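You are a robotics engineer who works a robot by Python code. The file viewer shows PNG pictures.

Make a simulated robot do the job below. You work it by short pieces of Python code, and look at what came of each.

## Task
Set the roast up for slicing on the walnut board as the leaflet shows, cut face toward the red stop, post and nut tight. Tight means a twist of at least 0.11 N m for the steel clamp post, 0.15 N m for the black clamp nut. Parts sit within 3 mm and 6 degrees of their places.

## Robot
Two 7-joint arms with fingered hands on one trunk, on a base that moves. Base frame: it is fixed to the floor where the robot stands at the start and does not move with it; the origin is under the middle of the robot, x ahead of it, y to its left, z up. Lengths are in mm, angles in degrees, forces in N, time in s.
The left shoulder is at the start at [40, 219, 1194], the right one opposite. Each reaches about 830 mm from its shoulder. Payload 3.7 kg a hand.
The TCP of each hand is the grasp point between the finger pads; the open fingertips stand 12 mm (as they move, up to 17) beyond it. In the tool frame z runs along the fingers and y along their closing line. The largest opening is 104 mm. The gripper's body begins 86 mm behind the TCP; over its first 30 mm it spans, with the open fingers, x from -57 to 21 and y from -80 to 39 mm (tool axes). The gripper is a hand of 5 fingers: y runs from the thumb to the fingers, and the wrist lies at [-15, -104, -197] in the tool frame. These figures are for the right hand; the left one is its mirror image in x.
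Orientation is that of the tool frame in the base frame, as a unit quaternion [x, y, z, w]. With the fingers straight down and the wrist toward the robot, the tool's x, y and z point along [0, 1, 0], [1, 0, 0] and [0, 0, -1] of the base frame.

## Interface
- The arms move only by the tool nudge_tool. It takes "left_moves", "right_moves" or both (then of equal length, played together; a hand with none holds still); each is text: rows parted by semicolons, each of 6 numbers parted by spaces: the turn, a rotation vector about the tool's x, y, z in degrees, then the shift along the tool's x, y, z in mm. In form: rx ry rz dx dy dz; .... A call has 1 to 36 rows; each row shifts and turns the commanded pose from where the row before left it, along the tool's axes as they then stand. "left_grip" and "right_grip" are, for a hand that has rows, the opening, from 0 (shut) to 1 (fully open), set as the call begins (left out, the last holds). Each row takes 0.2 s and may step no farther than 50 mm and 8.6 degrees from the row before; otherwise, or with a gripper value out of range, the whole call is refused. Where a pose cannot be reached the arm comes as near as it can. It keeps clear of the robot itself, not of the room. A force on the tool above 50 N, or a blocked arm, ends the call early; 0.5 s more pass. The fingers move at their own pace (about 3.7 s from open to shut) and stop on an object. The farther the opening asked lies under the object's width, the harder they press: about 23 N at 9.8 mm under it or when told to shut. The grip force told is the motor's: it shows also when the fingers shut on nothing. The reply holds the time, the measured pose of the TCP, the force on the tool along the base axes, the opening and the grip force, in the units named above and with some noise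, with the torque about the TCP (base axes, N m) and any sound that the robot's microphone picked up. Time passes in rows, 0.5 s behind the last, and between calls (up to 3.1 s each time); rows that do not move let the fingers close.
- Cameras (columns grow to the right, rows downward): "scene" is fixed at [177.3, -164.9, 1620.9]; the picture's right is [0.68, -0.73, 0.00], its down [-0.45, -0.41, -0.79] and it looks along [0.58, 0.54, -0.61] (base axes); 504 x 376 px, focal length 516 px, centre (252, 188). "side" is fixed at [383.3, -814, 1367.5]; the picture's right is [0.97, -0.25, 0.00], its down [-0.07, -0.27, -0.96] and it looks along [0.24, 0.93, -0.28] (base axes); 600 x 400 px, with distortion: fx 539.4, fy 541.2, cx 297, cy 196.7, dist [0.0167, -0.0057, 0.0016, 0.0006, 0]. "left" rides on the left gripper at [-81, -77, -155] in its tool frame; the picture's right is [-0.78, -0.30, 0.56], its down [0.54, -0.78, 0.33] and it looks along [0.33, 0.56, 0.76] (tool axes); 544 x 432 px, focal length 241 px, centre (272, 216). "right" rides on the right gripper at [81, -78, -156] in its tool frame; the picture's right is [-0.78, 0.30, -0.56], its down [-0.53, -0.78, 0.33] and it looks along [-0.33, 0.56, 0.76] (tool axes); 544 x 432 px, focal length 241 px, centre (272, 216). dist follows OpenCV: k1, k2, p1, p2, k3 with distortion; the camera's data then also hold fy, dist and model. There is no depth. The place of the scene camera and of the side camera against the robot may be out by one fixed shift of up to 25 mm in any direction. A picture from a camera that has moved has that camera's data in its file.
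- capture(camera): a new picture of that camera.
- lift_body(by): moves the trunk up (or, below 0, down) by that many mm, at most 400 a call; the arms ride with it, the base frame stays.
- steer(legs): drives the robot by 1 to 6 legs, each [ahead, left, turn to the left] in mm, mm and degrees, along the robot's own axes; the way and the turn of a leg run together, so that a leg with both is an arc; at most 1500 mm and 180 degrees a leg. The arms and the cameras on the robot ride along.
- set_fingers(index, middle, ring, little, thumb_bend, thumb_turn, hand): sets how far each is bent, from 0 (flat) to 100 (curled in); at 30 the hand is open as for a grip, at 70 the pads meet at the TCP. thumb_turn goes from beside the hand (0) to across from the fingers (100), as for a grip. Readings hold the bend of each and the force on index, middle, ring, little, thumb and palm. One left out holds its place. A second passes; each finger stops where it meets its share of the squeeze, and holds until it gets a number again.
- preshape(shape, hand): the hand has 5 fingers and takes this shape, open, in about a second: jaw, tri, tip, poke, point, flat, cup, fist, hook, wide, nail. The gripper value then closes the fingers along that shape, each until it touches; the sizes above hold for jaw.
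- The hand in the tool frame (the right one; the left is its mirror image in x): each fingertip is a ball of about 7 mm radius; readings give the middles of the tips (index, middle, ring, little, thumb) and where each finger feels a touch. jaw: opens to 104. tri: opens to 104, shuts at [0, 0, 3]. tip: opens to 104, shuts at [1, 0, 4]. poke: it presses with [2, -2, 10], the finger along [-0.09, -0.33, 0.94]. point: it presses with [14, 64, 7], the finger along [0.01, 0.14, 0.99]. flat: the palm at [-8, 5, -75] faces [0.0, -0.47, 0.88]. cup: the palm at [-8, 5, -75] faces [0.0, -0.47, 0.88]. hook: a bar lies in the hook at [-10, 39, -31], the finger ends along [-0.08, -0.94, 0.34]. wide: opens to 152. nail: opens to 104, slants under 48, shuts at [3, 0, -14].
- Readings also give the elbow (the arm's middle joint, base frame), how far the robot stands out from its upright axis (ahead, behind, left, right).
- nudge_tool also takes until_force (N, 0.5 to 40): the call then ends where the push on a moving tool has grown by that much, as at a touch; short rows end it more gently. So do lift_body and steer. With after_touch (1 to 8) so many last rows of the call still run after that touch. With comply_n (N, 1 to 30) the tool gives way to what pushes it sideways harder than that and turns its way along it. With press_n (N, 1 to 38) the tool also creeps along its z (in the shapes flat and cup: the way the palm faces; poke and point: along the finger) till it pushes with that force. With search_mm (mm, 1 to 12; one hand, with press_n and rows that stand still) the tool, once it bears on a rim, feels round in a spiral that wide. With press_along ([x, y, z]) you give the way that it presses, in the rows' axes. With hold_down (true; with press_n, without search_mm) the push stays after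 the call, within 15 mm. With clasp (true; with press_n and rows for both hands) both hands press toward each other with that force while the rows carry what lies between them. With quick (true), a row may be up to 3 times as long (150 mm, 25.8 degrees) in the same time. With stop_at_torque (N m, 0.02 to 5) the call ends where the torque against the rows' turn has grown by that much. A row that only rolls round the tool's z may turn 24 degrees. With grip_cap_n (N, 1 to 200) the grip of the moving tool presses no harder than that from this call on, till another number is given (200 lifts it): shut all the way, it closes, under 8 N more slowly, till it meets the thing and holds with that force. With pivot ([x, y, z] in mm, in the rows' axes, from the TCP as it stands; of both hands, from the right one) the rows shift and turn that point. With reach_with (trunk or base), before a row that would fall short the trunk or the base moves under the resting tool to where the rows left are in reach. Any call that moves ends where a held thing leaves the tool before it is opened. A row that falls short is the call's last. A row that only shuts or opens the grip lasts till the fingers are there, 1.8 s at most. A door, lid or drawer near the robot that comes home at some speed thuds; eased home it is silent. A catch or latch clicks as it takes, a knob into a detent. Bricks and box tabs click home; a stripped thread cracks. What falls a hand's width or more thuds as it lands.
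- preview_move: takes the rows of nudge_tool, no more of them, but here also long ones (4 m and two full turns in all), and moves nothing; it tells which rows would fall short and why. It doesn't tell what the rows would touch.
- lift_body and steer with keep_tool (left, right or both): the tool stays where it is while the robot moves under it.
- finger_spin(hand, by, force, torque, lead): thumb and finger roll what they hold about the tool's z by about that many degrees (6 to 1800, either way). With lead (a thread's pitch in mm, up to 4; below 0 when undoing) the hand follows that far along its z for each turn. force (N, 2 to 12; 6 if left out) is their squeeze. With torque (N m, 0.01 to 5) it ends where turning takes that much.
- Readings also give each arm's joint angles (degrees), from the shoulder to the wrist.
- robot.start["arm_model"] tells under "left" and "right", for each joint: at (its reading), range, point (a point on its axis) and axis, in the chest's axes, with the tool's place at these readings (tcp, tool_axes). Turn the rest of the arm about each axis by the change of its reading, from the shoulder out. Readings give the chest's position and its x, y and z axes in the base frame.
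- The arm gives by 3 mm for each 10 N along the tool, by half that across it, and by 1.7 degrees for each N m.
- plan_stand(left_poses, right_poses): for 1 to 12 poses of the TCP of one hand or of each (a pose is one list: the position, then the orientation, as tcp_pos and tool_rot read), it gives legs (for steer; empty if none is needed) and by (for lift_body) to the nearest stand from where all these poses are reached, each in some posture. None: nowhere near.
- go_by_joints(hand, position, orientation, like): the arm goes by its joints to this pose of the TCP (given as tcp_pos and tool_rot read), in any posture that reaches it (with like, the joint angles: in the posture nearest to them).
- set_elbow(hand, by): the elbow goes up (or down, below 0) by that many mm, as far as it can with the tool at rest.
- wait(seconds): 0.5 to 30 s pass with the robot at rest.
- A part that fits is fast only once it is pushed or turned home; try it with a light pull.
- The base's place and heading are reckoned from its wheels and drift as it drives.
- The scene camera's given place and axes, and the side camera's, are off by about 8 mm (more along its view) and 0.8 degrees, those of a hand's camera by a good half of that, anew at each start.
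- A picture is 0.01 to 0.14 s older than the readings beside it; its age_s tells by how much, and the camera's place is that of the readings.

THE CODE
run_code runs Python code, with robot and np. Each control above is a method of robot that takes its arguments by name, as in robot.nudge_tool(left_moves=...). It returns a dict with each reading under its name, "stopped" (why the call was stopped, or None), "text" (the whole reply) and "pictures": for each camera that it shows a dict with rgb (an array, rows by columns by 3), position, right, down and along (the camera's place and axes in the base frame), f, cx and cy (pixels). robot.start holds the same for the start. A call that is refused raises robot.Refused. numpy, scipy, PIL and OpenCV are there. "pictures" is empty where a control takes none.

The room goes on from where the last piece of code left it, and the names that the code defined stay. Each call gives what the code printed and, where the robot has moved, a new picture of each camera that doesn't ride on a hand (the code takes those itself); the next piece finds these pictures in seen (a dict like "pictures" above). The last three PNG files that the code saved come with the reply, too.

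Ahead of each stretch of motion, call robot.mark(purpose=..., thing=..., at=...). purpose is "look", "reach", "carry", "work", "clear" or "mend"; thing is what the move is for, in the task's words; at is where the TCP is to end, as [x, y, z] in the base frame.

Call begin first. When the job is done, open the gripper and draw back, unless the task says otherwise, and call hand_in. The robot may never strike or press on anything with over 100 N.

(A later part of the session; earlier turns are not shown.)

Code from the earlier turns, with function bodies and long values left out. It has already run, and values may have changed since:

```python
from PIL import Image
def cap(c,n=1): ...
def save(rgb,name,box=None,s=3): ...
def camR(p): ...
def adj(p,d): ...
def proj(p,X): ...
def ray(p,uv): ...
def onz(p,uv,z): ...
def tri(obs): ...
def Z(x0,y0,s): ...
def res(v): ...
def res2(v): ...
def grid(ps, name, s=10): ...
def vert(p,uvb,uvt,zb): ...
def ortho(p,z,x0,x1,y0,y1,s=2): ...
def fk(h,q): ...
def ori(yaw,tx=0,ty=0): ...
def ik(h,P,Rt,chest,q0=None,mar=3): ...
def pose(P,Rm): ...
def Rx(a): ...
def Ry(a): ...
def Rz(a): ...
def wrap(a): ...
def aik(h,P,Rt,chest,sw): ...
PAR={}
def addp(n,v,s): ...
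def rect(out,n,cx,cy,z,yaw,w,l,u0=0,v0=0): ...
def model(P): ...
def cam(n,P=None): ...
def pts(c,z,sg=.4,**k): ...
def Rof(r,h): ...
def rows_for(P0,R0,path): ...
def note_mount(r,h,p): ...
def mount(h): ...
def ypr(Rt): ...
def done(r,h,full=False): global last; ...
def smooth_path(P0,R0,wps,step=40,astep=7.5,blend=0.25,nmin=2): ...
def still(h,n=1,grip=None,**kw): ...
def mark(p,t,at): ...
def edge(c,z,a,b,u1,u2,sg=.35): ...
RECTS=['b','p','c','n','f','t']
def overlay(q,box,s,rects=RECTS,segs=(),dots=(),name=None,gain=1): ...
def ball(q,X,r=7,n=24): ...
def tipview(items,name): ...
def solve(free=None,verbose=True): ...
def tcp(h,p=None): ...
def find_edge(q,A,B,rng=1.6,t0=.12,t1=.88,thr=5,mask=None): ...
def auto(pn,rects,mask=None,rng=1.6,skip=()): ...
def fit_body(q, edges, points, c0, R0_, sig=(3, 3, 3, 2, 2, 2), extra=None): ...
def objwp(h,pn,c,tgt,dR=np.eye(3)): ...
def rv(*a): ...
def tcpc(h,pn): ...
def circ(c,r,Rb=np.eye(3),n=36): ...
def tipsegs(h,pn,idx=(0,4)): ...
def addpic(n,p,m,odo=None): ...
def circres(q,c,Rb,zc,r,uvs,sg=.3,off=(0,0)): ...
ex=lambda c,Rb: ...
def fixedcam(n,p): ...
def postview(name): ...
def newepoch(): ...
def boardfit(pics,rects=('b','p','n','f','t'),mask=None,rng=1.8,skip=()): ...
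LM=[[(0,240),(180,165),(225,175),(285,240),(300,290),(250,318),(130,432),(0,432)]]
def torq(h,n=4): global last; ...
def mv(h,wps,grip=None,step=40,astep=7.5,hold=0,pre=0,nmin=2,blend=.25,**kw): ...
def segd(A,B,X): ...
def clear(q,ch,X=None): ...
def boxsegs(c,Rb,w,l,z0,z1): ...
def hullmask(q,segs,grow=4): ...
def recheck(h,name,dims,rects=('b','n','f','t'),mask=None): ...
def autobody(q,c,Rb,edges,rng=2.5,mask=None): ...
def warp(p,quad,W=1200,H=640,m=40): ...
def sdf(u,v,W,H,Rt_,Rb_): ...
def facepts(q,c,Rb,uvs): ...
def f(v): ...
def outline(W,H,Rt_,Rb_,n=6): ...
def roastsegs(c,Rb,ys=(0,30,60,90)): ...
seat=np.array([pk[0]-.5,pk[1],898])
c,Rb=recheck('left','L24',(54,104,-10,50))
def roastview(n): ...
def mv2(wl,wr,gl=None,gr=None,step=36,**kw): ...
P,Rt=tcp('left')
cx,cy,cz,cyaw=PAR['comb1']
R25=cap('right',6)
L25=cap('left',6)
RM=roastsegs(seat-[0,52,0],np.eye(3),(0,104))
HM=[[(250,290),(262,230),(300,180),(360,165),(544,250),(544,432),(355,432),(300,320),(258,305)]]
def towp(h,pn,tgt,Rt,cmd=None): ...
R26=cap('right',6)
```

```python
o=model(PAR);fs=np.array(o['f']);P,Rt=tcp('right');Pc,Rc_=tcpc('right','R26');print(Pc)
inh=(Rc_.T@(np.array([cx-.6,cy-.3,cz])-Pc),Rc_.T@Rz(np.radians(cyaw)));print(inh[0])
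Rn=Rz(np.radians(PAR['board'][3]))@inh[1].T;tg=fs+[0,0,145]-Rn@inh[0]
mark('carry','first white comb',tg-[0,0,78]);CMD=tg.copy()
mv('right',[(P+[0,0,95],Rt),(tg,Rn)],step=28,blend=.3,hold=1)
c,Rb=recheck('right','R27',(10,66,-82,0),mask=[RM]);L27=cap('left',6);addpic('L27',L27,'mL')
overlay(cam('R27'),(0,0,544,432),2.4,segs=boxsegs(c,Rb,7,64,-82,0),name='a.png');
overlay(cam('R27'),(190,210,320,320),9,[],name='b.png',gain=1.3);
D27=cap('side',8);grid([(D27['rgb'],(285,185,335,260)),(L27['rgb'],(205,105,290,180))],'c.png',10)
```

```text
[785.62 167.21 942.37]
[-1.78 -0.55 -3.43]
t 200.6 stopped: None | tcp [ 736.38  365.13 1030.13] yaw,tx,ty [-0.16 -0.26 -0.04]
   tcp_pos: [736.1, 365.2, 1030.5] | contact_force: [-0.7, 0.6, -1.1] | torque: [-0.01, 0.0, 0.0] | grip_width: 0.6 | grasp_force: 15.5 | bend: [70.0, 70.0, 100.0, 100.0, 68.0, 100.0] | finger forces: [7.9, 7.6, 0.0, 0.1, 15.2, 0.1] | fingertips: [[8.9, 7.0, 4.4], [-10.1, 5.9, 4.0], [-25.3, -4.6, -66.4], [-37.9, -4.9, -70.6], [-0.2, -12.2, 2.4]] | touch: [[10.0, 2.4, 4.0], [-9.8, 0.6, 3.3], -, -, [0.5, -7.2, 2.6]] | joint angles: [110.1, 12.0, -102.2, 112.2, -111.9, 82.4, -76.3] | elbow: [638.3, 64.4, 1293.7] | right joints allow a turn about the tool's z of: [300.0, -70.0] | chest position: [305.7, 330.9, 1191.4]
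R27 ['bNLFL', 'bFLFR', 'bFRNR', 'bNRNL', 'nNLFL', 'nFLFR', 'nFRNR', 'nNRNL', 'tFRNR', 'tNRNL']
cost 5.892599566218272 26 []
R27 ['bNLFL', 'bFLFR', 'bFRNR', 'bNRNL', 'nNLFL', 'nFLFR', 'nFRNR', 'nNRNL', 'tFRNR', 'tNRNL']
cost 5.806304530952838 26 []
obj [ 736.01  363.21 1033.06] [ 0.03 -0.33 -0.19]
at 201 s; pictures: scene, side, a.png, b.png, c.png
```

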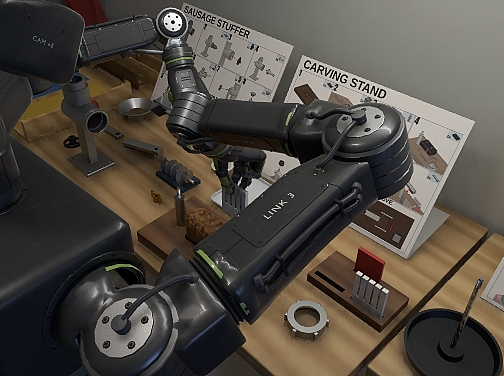

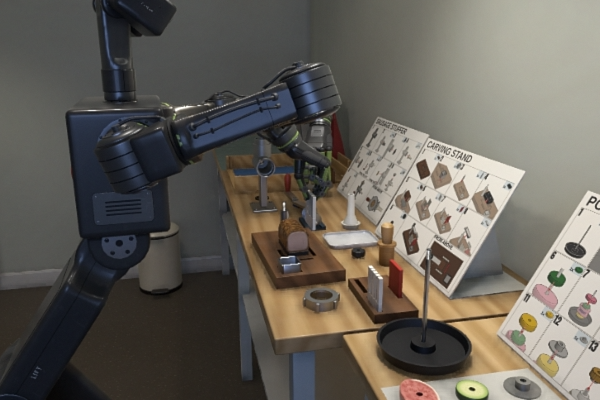

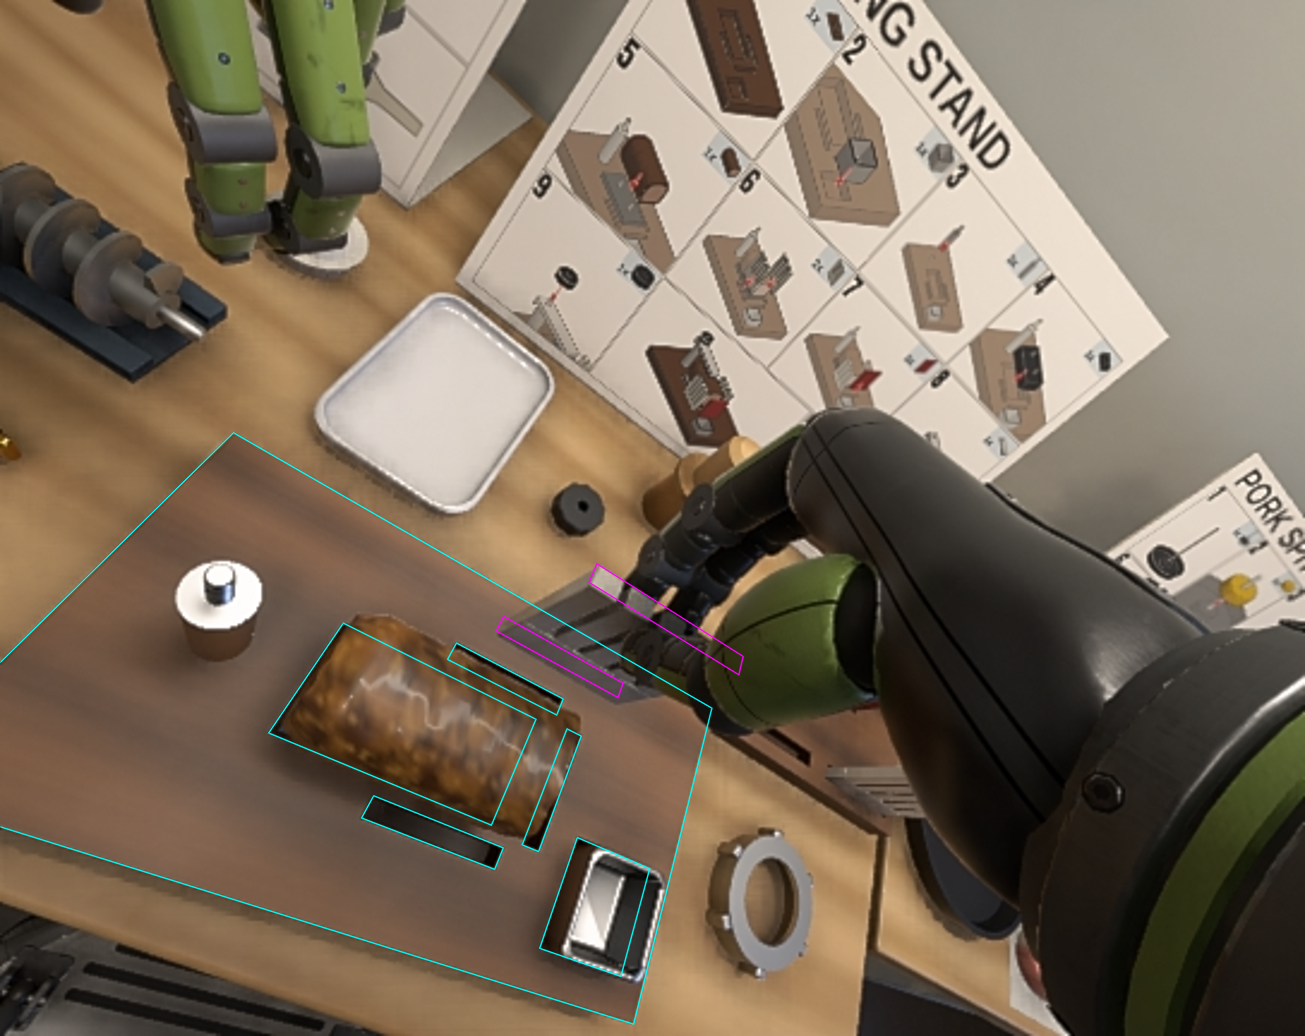

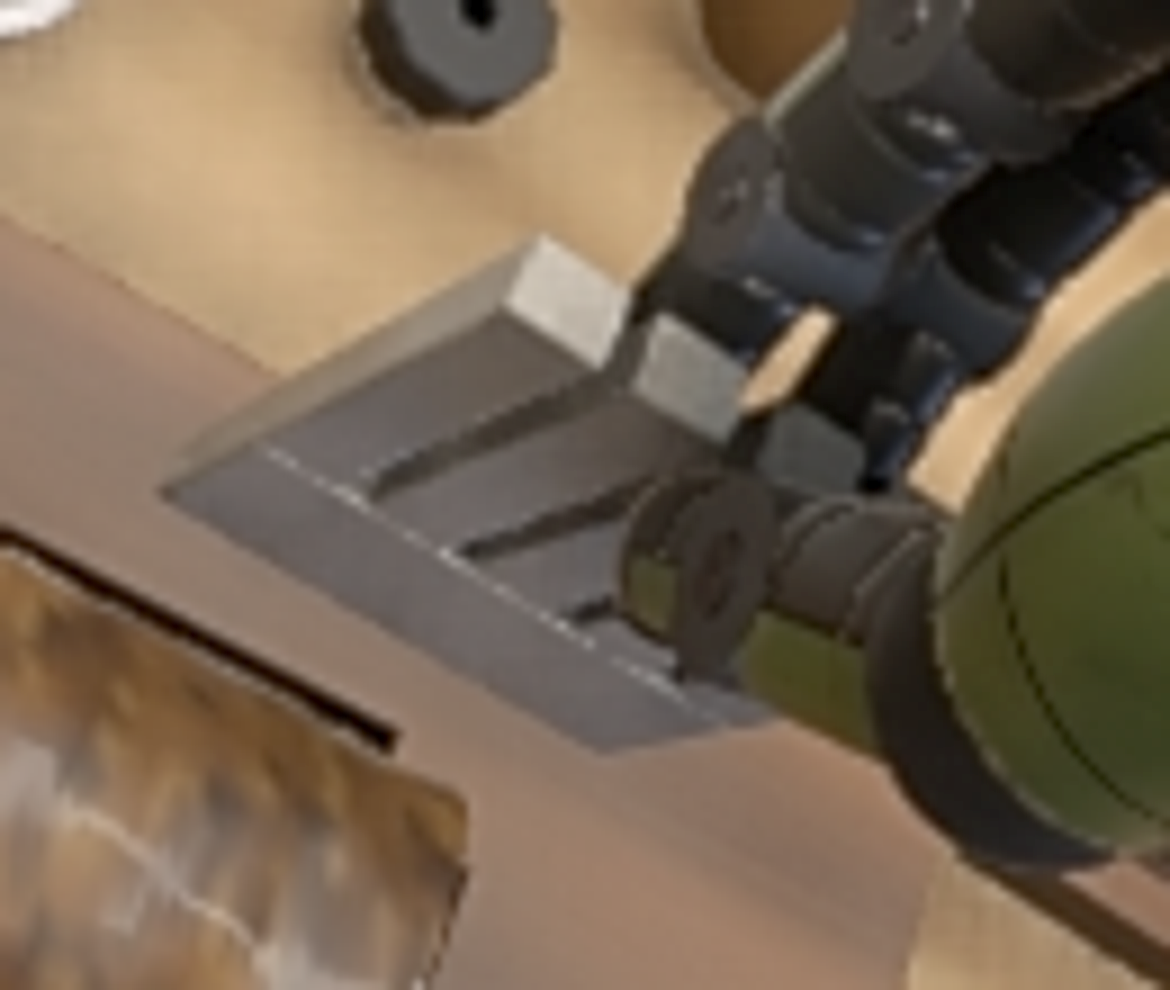

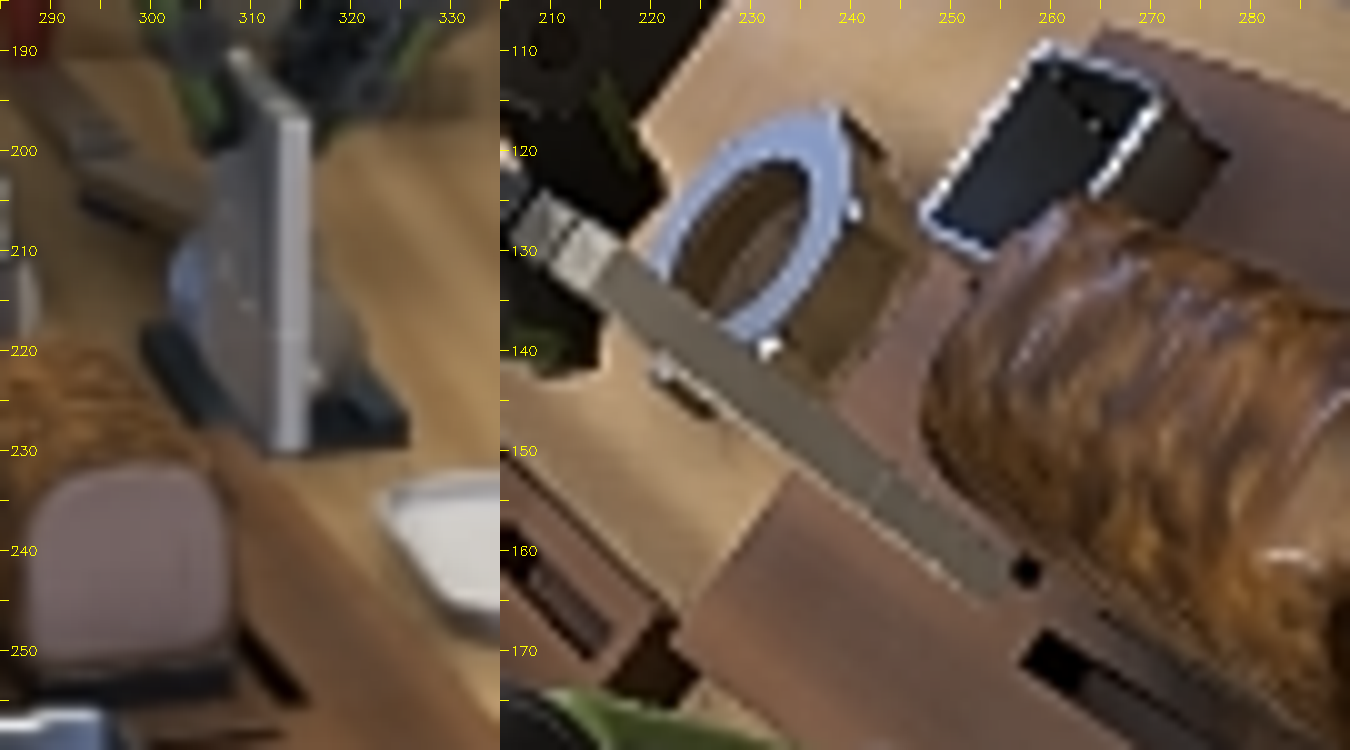

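```python
def leftref(name,extra=()):
    addpic(name,cap('left',6),'mL')
    for it in range(2):
        auto(name,('b','f'),LM+[hullmask(cam(name),RM,2)]+[hullmask(cam(name),m,2) for m in extra],2,skip=['bFRNR']);solve(free=['e'+name],verbose=False)
    return cam(name)
qL=leftref('L27',[boxsegs(c,Rb,10,66,-82,0)])
z=Z(190,210,9);zl=Z(205-50,105,10)
for H in(78,80,82):
    t,l=3.6,31.8
    PP=[((t,l,0),z(542,231)),((-t,l,0),z(503,303)),((-t,l,-H),z(157,492)),((-t,-l,-H),z(603,755)),((-t,l,0),zl(618,243),qL),((t,l,0),zl(583,292),qL),((t,l,-H),zl(985,605),qL),((-t,l,-H),zl(1018,555),qL)]
    E=[((-t,l,0),(-t,-l,0),z(600,369),z(725,447)),((t,l,0),(t,-l,0),z(630,290),z(745,368)),((t,l,0),(t,l,-H),z(500,260),z(270,385)),((t,l,0),(t,l,-H),zl(660,350),zl(940,570),qL),((-t,l,0),(-t,l,-H),zl(720,322),zl(900,462),qL)]
    c1,Rb1=fit_body(cam('R27'),E,PP,c,Rb,(2,2,.6,4,4,4));print(H,c1+Rb1@[0,0,-H])
print(fs)
```

```text
L27 ['bNLFL', 'bNRNL', 'fNLFL', 'fFLFR', 'fNRNL']
cost 6.322344342823885 36 []
L27 ['bNLFL', 'bFLFR', 'bNRNL', 'fNLFL', 'fFLFR', 'fNRNL']
cost 12.135933799188914 38 []
fit [ 734.67  362.63 1033.23] rot [ 0.94  1.39 -1.08] sd [0.24 0.2  0.28 0.21 0.19 0.38] res [ 0.86  0.08 -1.75 -1.34 -1.2  -0.16 -0.85  1.28 -1.62 -1.79 -1.35  1.08  1.01  0.66 -2.14  0.1   0.89 -0.43 -1.39  0.51 -0.71  0.42 -0.75 -2.25 -2.03  0.23
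 -0.67 -0.29  0.28  0.23  0.43 -0.22]
78 [732.8  363.92 955.26]
fit [ 734.47  362.77 1033.85] rot [ 0.4   1.03 -1.12] sd [0.24 0.2  0.28 0.2  0.19 0.38] res [ 0.91  0.32 -1.55 -0.96 -1.18  0.52 -0.61  0.76 -1.44 -2.12 -1.38  1.    0.87  0.66 -2.13  0.96  0.78 -0.13 -1.51 -0.1  -0.91 -0.23  0.21 -0.83 -1.04  1.73
 -0.77 -0.22  1.33  0.09  0.34 -0.23]
80 [733.04 363.35 953.87]
fit [ 734.27  362.93 1034.46] rot [-0.12  0.68 -1.16] sd [0.24 0.2  0.28 0.2  0.18 0.38] res [ 0.95  0.55 -1.37 -0.59 -1.17  1.2  -0.38  0.26 -1.28 -2.44 -1.43  0.93  0.71  0.66 -2.08  1.82  0.68  0.17 -1.61 -0.69 -1.09 -0.86  1.14  0.57 -0.09  3.23
 -0.87 -0.14  2.34 -0.04  0.25 -0.24]
82 [733.3  362.77 952.47]
[734.67 363.37 887.88]
at 201 s; pictures: none, as the robot has not moved
```

```python
H=80;t,l=3.75,31.9
PP=[((t,l,0),z(542,231)),((-t,l,0),z(503,303)),((-t,l,-H),z(157,492)),((-t,-l,-H),z(603,755)),((-t,l,0),zl(618,243),qL),((t,l,0),zl(583,292),qL),((t,l,-H),zl(985,605),qL),((-t,l,-H),zl(1018,555),qL)]
E=[((-t,l,0),(-t,-l,0),z(600,369),z(725,447)),((t,l,0),(t,-l,0),z(630,290),z(745,368)),((t,l,0),(t,l,-H),z(500,260),z(270,385)),((t,l,0),(t,l,-H),zl(660,350),zl(940,570),qL),((-t,l,0),(-t,l,-H),zl(720,322),zl(900,462),qL)]
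c1,Rb1=fit_body(cam('R27'),E,PP,c,Rb,(2,2,.6,4,4,4));cbt=c1+Rb1@[0,0,-H];Pc,Rc_=tcpc('right','R27');inh=(Rc_.T@(cbt-Pc),Rc_.T@Rb1)
Rbd=Rz(np.radians(PAR['board'][3]));dR=Rbd@Rb1.T
mv('right',[objwp('right','R27',cbt,fs+[0,0,50],dR),objwp('right','R27',cbt,fs+[0,0,4],dR)],step=14,blend=.1,hold=1)
c,Rb=recheck('right','R28',(10,66,0,80),rects=('b','n','t','c'),mask=[RM,boxsegs(np.array(o['c']),np.eye(3),40,40,6,20)])
qL=leftref('L28',[boxsegs(c,Rb,8,64,0,80)]);sg=boxsegs(c,Rb,7.5,63.8,0,80)
overlay(cam('R28'),(150,190,320,390),5,segs=sg,name='a.png',gain=1.3)
Image.fromarray(np.hstack([overlay(qL,(230,140,295,200),10,['f'],segs=sg,gain=1.5),overlay(qL,(230,140,295,200),10,[],gain=1.5)])).save('b.png')
```

```text
fit [ 734.53  362.62 1033.8 ] rot [ 0.46  1.   -1.01] sd [0.24 0.2  0.28 0.2  0.19 0.38] res [ 0.41 -0.1  -1.07 -0.42 -1.36  0.22 -0.96  0.41 -1.14 -1.86 -1.13  0.7   0.8   1.2  -2.33  1.22  1.02  0.06 -1.35 -0.34 -1.07  0.03  0.08 -0.54 -0.89  1.61
 -0.74 -0.3   1.23  0.11  0.33 -0.21]
t 202.1 stopped: None | tcp [735.52 365.1  967.89] yaw,tx,ty [ 0.82 -1.19 -0.59]
   tcp_pos: [735.7, 365.4, 968.2] | contact_force: [-0.3, -0.6, -0.8] | torque: [0.01, -0.03, 0.02] | grip_width: 0.5 | grasp_force: 15.4 | bend: [70.0, 70.0, 100.0, 100.0, 68.0, 100.0] | finger forces: [9.2, 8.5, 0.0, 0.0, 17.6, 0.1] | fingertips: [[9.1, 5.4, 3.9], [-9.1, 6.4, 3.6], [-25.3, -4.6, -66.4], [-37.9, -4.9, -70.6], [-0.2, -12.2, 2.4]] | touch: [[9.6, 1.6, 5.2], [-9.1, 1.2, 4.0], -, -, [0.4, -6.9, 3.3]] | joint angles: [103.9, 10.1, -108.4, 112.9, -121.5, 80.1, -71.5] | elbow: [650.1, 72.1, 1261.9] | right joints allow a turn about the tool's z of: [290.0, -60.0] | chest position: [305.8, 331.1, 1191.4]
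R28 ['bNLFL', 'bFLFR', 'bFRNR', 'bNRNL', 'nNLFL', 'nFLFR', 'nFRNR', 'nNRNL', 'tNRNL', 'cNLFL', 'cNRNL']
cost 7.8828147277970855 28 []
R28 ['bNLFL', 'bFLFR', 'bFRNR', 'bNRNL', 'nNLFL', 'nFLFR', 'nFRNR', 'nNRNL', 'tNRNL', 'cNLFL', 'cNRNL']
cost 8.181826600124875 28 []
obj [733.77 363.21 891.8 ] [-0.05  0.06  0.02]
L28 ['bNLFL', 'bFLFR', 'bNRNL', 'fNLFL']
cost 8.631024813070256 36 []
L28 ['bNLFL', 'bFLFR', 'bNRNL', 'fNLFL']
cost 8.655649982760329 36 []
at 202 s; pictures: scene, side, a.png, b.png
```

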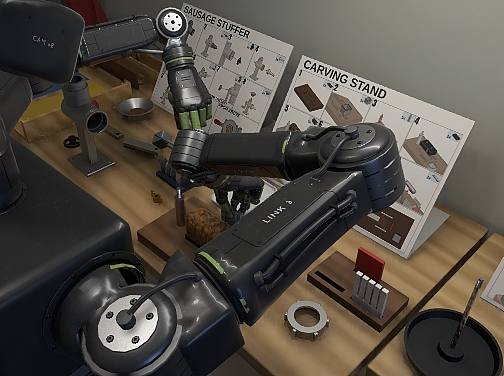

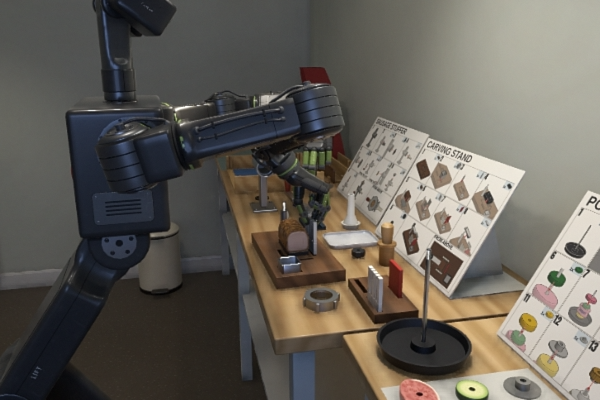

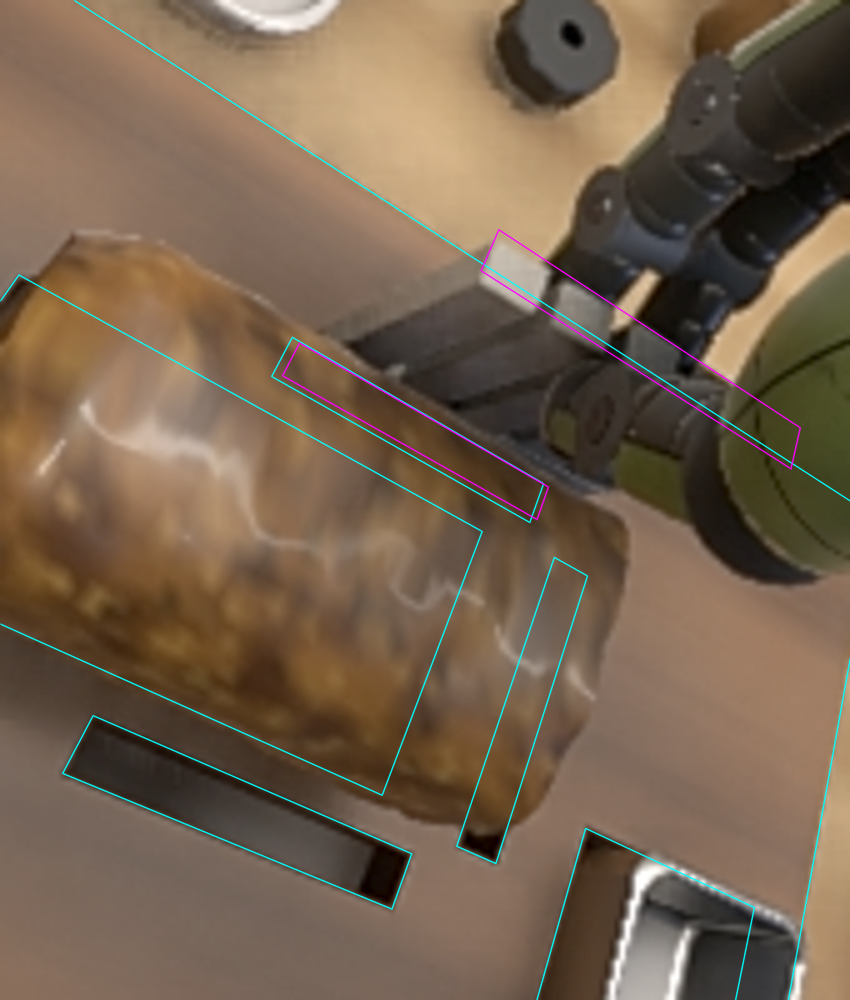

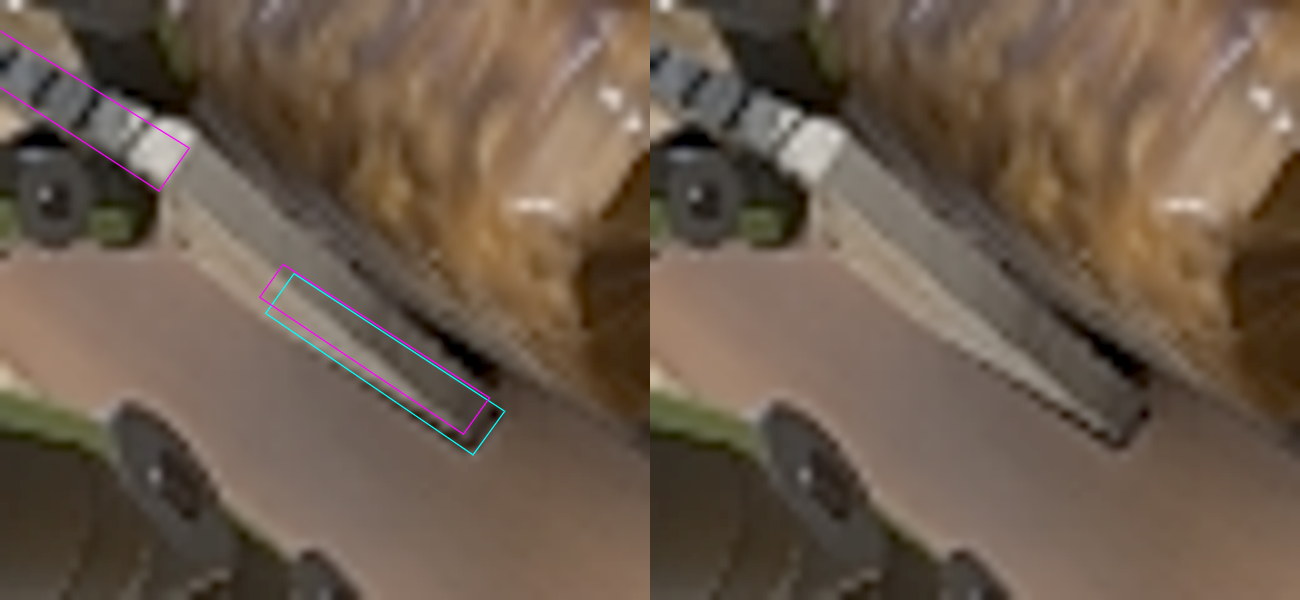

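```python
overlay(cam('R28'),(200,220,300,300),11,[],name='a.png',gain=1.4)
D28=cap('side',8)
Image.fromarray(np.hstack([overlay(qL,(220,135,290,195),12,[],gain=1.5),overlay(fixedcam('D',D28),(295,205,330,265),12,['f'],segs=sg,gain=1.5)])).save('b.png')
```

```text
at 202 s; pictures: a.png, b.png
```

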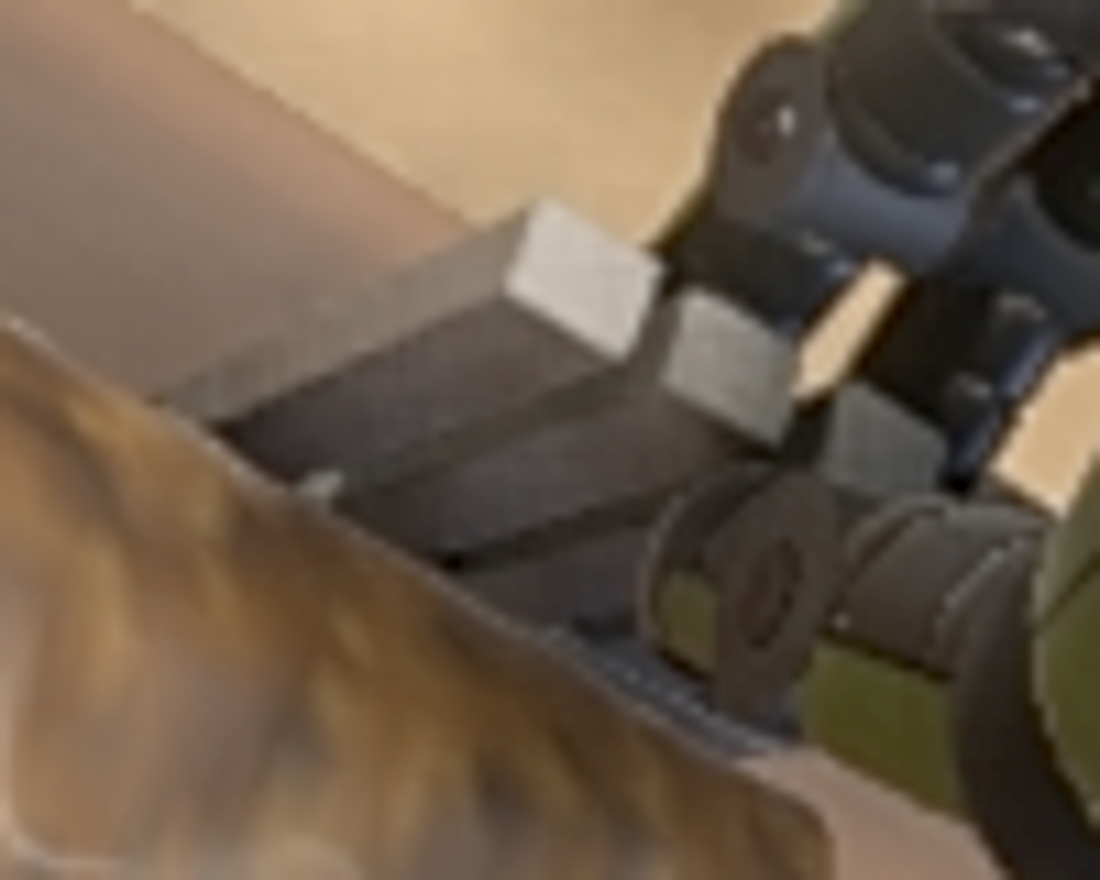

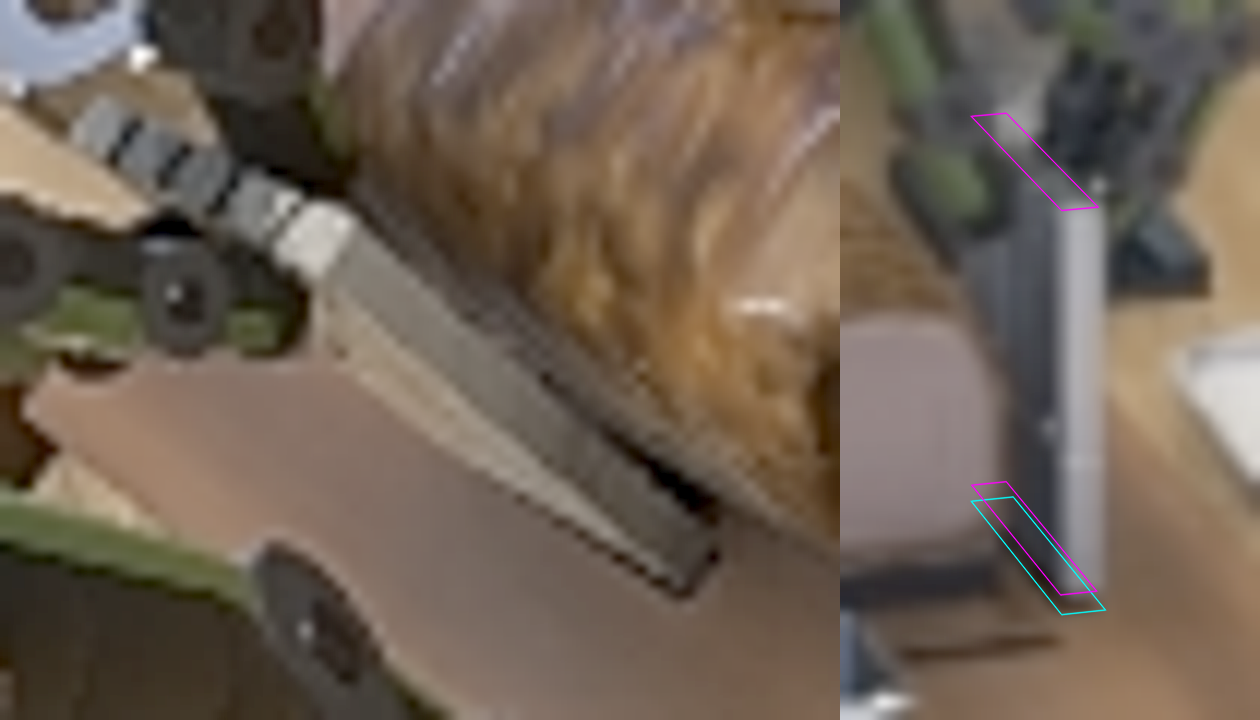

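```python
z=Z(200,220,11);zl=Z(220,135,12)
PP=[((t,l,H),z(544,194)),((-t,l,H),z(499,287)),((-t,l,H),zl(357,222),qL),((t,l,H),zl(321,282),qL),((t,l,0),zl(679,582),qL),((-t,l,0),zl(709,543),qL),((t,-l,H),zl(68,130),qL),((-t,-l,H),zl(102,88),qL)]
E=[((-t,l,H),(-t,-l,H),z(623,364),z(778,451)),((t,l,H),(t,-l,H),z(662,266),z(945,435)),((t,l,H),(t,l,0),z(480,232),z(170,398)),((-t,l,H),(-t,l,0),z(470,301),z(235,414)),((t,l,0),(t,-l,0),zl(640,563),zl(490,477),qL),((t,l,H),(t,l,0),zl(400,350),zl(600,518),qL)]
c1,Rb1=fit_body(cam('R28'),E,PP,c,Rb,(2,1,.4,1,4,4));print(fs)
```

```text
fit [735.18 362.95 891.7 ] rot [-0.14 -1.3   1.93] sd [0.3  0.33 0.25 0.25 0.22 0.34] res [ 0.97 -0.04 -0.69 -1.44 -1.34 -1.53  0.59  1.03 -0.21 -1.26  0.28 -0.24 -1.02  0.11  0.61  0.24 -0.47  1.15 -0.48 -0.63 -0.97  0.18 -0.78 -0.77 -0.67  0.84
 -1.09 -0.01  0.71 -0.26 -0.26 -0.09 -0.34  0.48]
[734.67 363.37 887.88]
at 202 s; pictures: none, as the robot has not moved
```

```python
Pc,Rc_=tcpc('right','R28');inh=(Rc_.T@(c1-Pc),Rc_.T@Rb1);dR=rv(0,1.0,-1.8)
mv('right',[objwp('right','R28',c1,fs+[0,0,2.5],dR),objwp('right','R28',c1,fs+[0,0,-16],dR)],step=3,astep=1.2,until_force=3,blend=.05)
CM=boxsegs(np.array(o['c']),np.eye(3),40,40,6,20)
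def combview(n,rects=('b','n','t','c')):
    global c,Rb,qL
    c,Rb=recheck('right','R'+n,(10,66,0,80),rects=rects,mask=[RM,CM])
    qL=leftref('L'+n,[boxsegs(c,Rb,8,64,0,80)]);sg=boxsegs(c,Rb,7.5,63.8,0,80)
    overlay(cam('R'+n),(200,220,300,300),9,segs=sg,name='a.png',gain=1.3)
    Image.fromarray(np.hstack([overlay(qL,(225,135,295,200),9,['f'],segs=sg,gain=1.5),overlay(qL,(225,135,295,200),9,[],gain=1.5)])).save('b.png')
combview('29')
```

```text
t 203.8 stopped: stopped in row 6 (right hand): the force on the tool changed by as much as was asked; the commanded pose now lies on the row's line, as far along as the tool got | tcp [737.11 366.7  963.82] yaw,tx,ty [-1.12 -0.09 -0.23]
   tcp_pos: [737.1, 366.3, 963.5] | contact_force: [-0.5, -0.4, 1.2] | torque: [0.04, -0.02, -0.01] | grip_width: 0.6 | grasp_force: 16.7 | bend: [70.0, 70.0, 100.0, 100.0, 67.0, 100.0] | finger forces: [9.5, 8.0, 0.0, 0.0, 17.5, 0.1] | fingertips: [[10.4, 4.4, 3.0], [-9.1, 6.4, 3.6], [-25.3, -4.6, -66.4], [-37.9, -4.9, -70.6], [-0.2, -12.2, 2.4]] | touch: [[10.1, 0.6, 3.1], [-8.9, 0.9, 4.4], -, -, [0.6, -7.0, 2.9]] | joint angles: [103.2, 9.6, -108.2, 111.5, -120.3, 80.4, -70.8] | elbow: [652.6, 76.8, 1258.7] | right joints allow a turn about the tool's z of: [290.0, -70.0] | chest position: [305.6, 331.0, 1191.4] | stopped in row 6 (right hand): the force on the tool changed by as much as was asked; the commanded pose now lies on the row's line, as far along as the tool got
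R29 ['bNLFL', 'bFLFR', 'bFRNR', 'bNRNL', 'nNLFL', 'nFLFR', 'nFRNR', 'nNRNL', 'tNRNL', 'cNLFL', 'cNRNL']
cost 6.086575310737962 28 []
R29 ['bNLFL', 'bFLFR', 'bFRNR', 'bNRNL', 'nNLFL', 'nFLFR', 'nFRNR', 'nNRNL', 'tNRNL', 'cNLFL', 'cNRNL']
cost 5.944879257316138 28 []
obj [734.9  364.44 887.89] [ 0.17 -0.18 -0.02]
L29 ['bNLFL', 'bFLFR', 'bNRNL']
cost 7.2047596132203875 34 []
L29 ['bNLFL', 'bFLFR', 'bNRNL']
cost 7.219728771621573 34 []
at 204 s; pictures: scene, side, a.png, b.png
```

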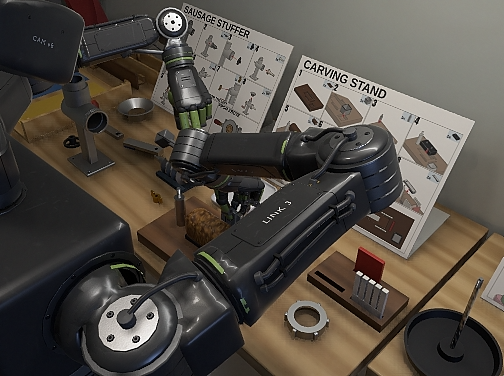

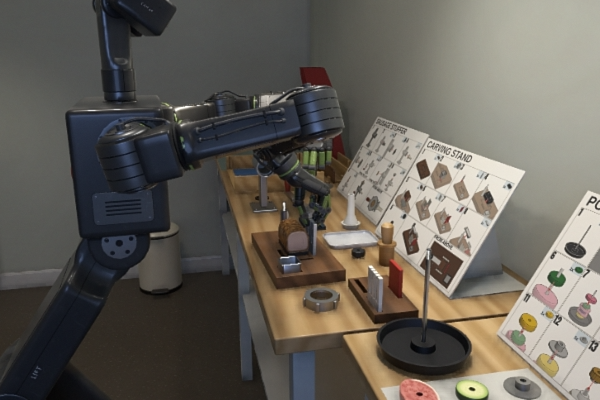

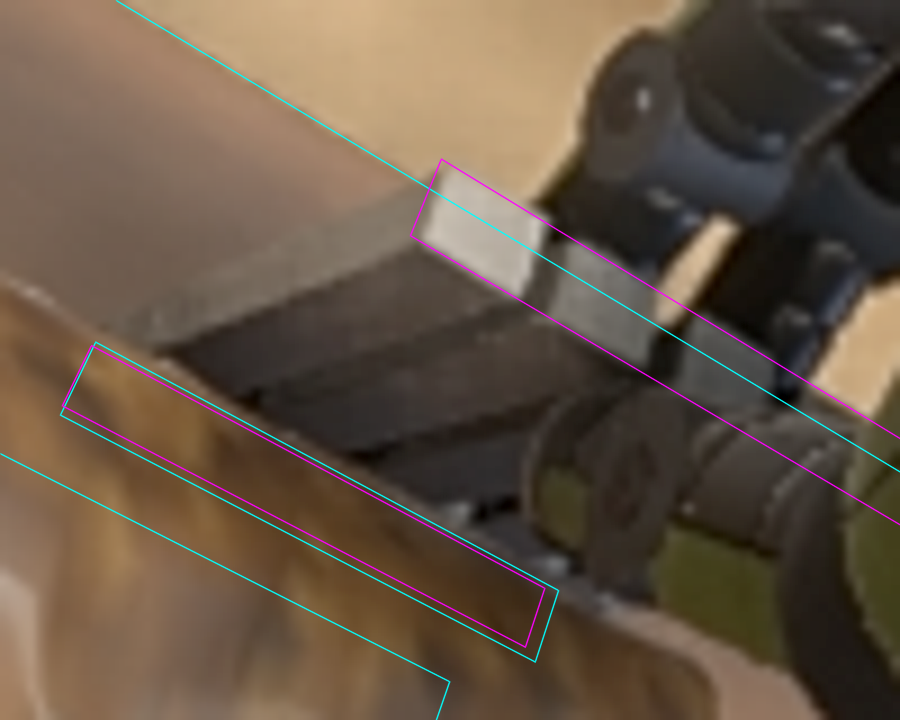

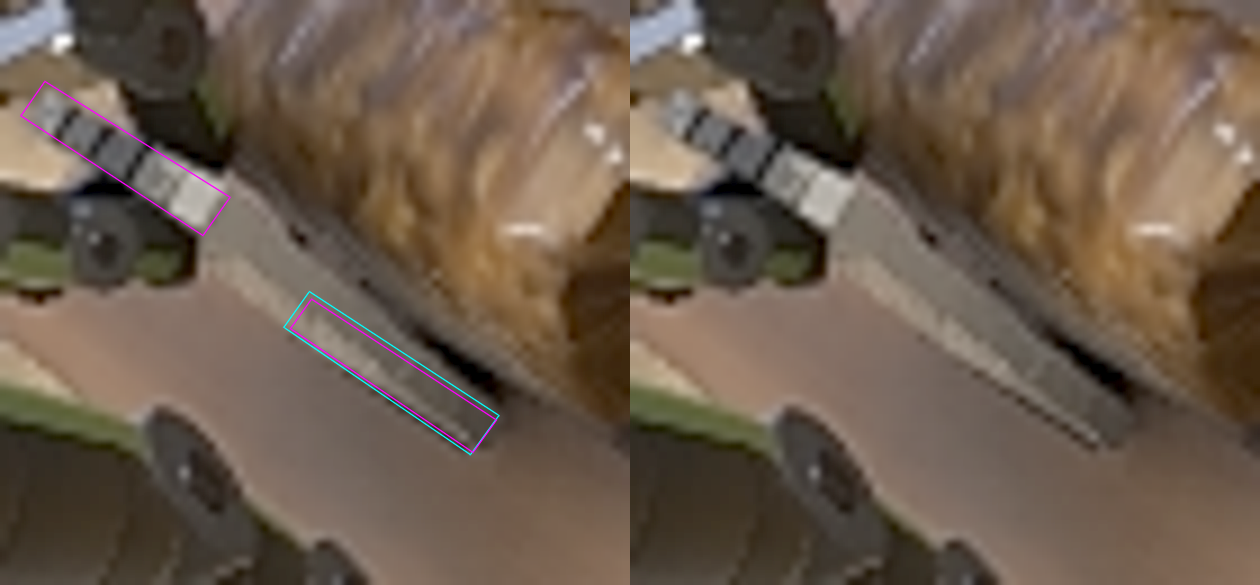

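```python
overlay(cam('R29'),(200,220,300,300),11,[],name='a.png',gain=1.4)
D29=cap('side',8);sg=boxsegs(c,Rb,7.5,63.8,0,80)
Image.fromarray(np.hstack([overlay(qL,(220,135,290,195),12,[],gain=1.5),overlay(fixedcam('D',D29),(295,205,330,265),12,['f'],segs=sg,gain=1.5)])).save('b.png')
```

```text
at 204 s; pictures: a.png, b.png
```

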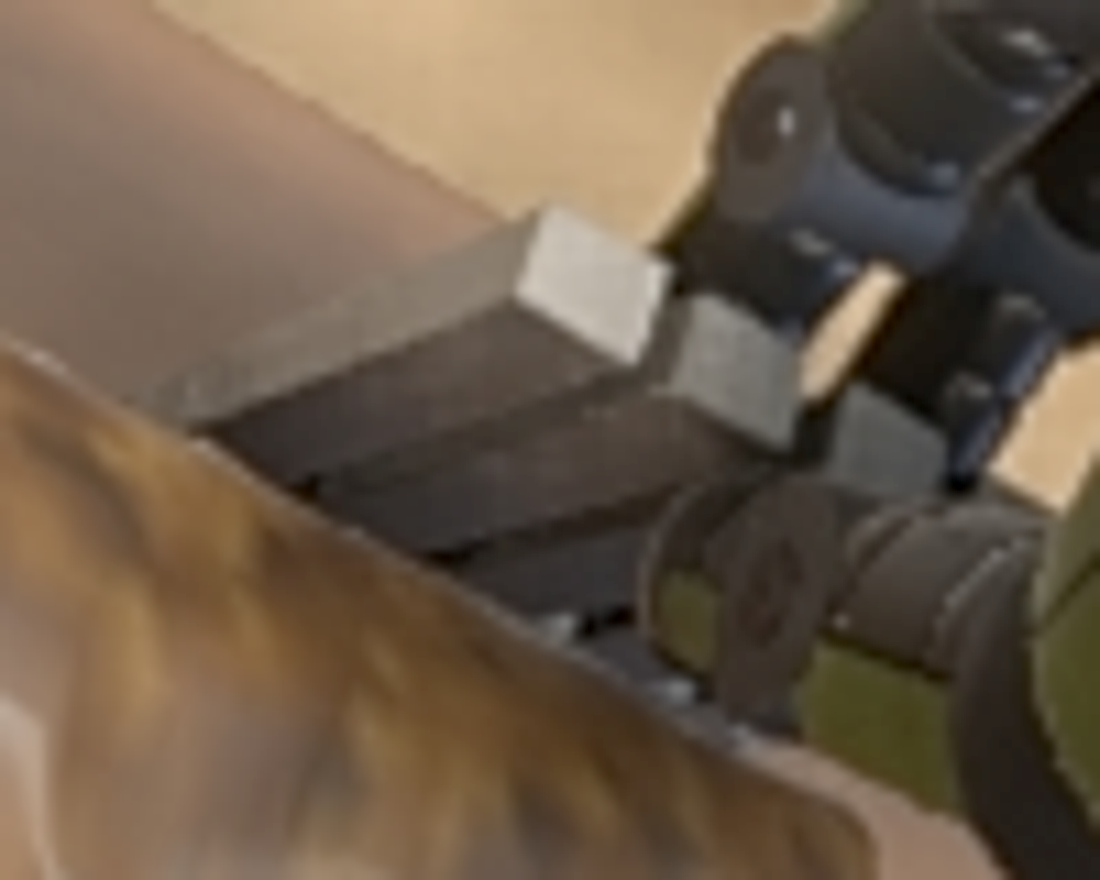

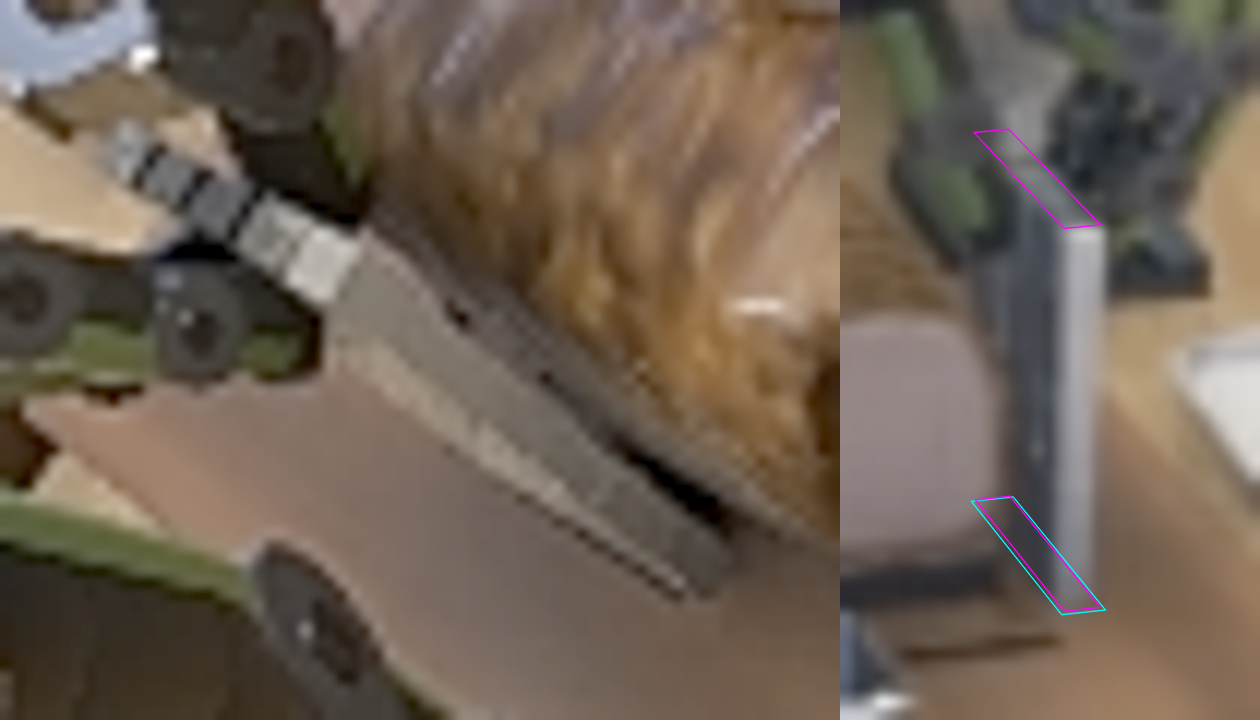

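```python
PP=[((t,l,H),z(551,199)),((-t,l,H),z(510,295)),((-t,l,H),zl(368,243),qL),((t,l,H),zl(328,308),qL),((t,l,0),zl(703,601),qL),((-t,l,0),zl(737,556),qL),((t,-l,H),zl(92,157),qL),((-t,-l,H),zl(124,114),qL)]
E=[((-t,l,H),(-t,-l,H),z(635,369),z(788,453)),((t,l,H),(t,-l,H),z(672,268),z(948,435)),((t,l,H),(t,l,0),z(480,237),z(150,400)),((-t,l,H),(-t,l,0),z(470,314),z(215,428)),((t,l,0),(t,-l,0),zl(660,578),zl(500,483),qL),((t,l,H),(t,l,0),zl(400,363),zl(600,520),qL)]
c1,Rb1=fit_body(cam('R29'),E,PP,c,Rb,(2,2,1,4,4,4));print(fs)
for a in(1,-1):
    for b in(1,-1):print(c1+Rb1@[a*t,b*l,0])
print([np.array(o['f'+k]) for k in('FL','FR','NL','NR')])
```

```text
fit [734.62 366.06 888.1 ] rot [1.63 0.12 1.36] sd [0.3  0.37 0.31 0.27 0.23 0.33] res [ 0.53 -0.36 -1.51 -0.92 -0.78 -1.22  0.2   0.04 -0.59 -1.52  0.05 -0.2  -0.77  0.38  0.51  0.24 -1.21  2.11 -0.22 -0.65 -0.96 -0.43 -1.68 -0.21 -1.18  1.05
 -1.37  0.37 -0.14  0.81  0.22  0.36  0.07  0.35]
[734.67 363.37 887.88]
[737.61 398.03 889.  ]
[739.12 334.27 887.19]
[730.12 397.85 889.01]
[731.63 334.09 887.2 ]
[array([739.28, 396.04, 887.88]), array([739.17, 330.68, 887.88]), array([730.18, 396.06, 887.88]), array([730.07, 330.69, 887.88])]
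at 204 s; pictures: none, as the robot has not moved
```

```python
Pc,Rc_=tcpc('right','R29');inh=(Rc_.T@(c1-Pc),Rc_.T@Rb1);dR=rv(-1.0,0,-1.5)
mv('right',[objwp('right','R29',c1,c1+[0,-.5,2.2],np.eye(3)),objwp('right','R29',c1,fs+[0,0,2.2],dR)],step=2.5,astep=1.5,blend=.1)
combview('30')
```

```text
t 204.9 stopped: None | tcp [736.64 365.34 964.55] yaw,tx,ty [-2.52 -0.15 -1.13]
   tcp_pos: [736.5, 365.4, 964.3] | contact_force: [0.6, 0.3, -0.1] | torque: [0.0, 0.0, 0.02] | grip_width: 0.6 | grasp_force: 15.2 | bend: [70.0, 70.0, 100.0, 100.0, 67.0, 100.0] | finger forces: [9.4, 7.9, 0.0, 0.0, 17.1, 0.0] | fingertips: [[10.4, 4.4, 3.0], [-9.1, 6.4, 3.6], [-25.3, -4.6, -66.4], [-37.9, -4.9, -70.6], [-0.2, -12.2, 2.4]] | touch: [[9.7, 0.4, 4.1], [-9.5, 0.7, 4.8], -, -, [-0.5, -7.2, 2.8]] | joint angles: [103.5, 8.8, -108.2, 111.0, -119.4, 81.9, -70.1] | elbow: [650.8, 79.3, 1257.0] | right joints allow a turn about the tool's z of: [290.0, -70.0] | chest position: [305.8, 331.2, 1191.4]
R30 ['bNLFL', 'bFLFR', 'bFRNR', 'bNRNL', 'nNLFL', 'nFLFR', 'nFRNR', 'nNRNL', 'tNRNL', 'cNLFL', 'cNRNL']
cost 7.050790435777143 28 []
R30 ['bNLFL', 'bFLFR', 'bFRNR', 'bNRNL', 'nNLFL', 'nFLFR', 'nFRNR', 'nNRNL', 'tNRNL', 'cNLFL', 'cNRNL']
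cost 6.336678749959971 28 []
obj [734.5  363.16 889.14] [ 0.66  0.04 -0.02]
L30 ['bNLFL', 'bNRNL']
cost 6.1341558011681325 32 []
L30 ['bNLFL', 'bFLFR', 'bNRNL']
cost 6.623254282997737 34 []
at 205 s; pictures: scene, side, a.png, b.png
```

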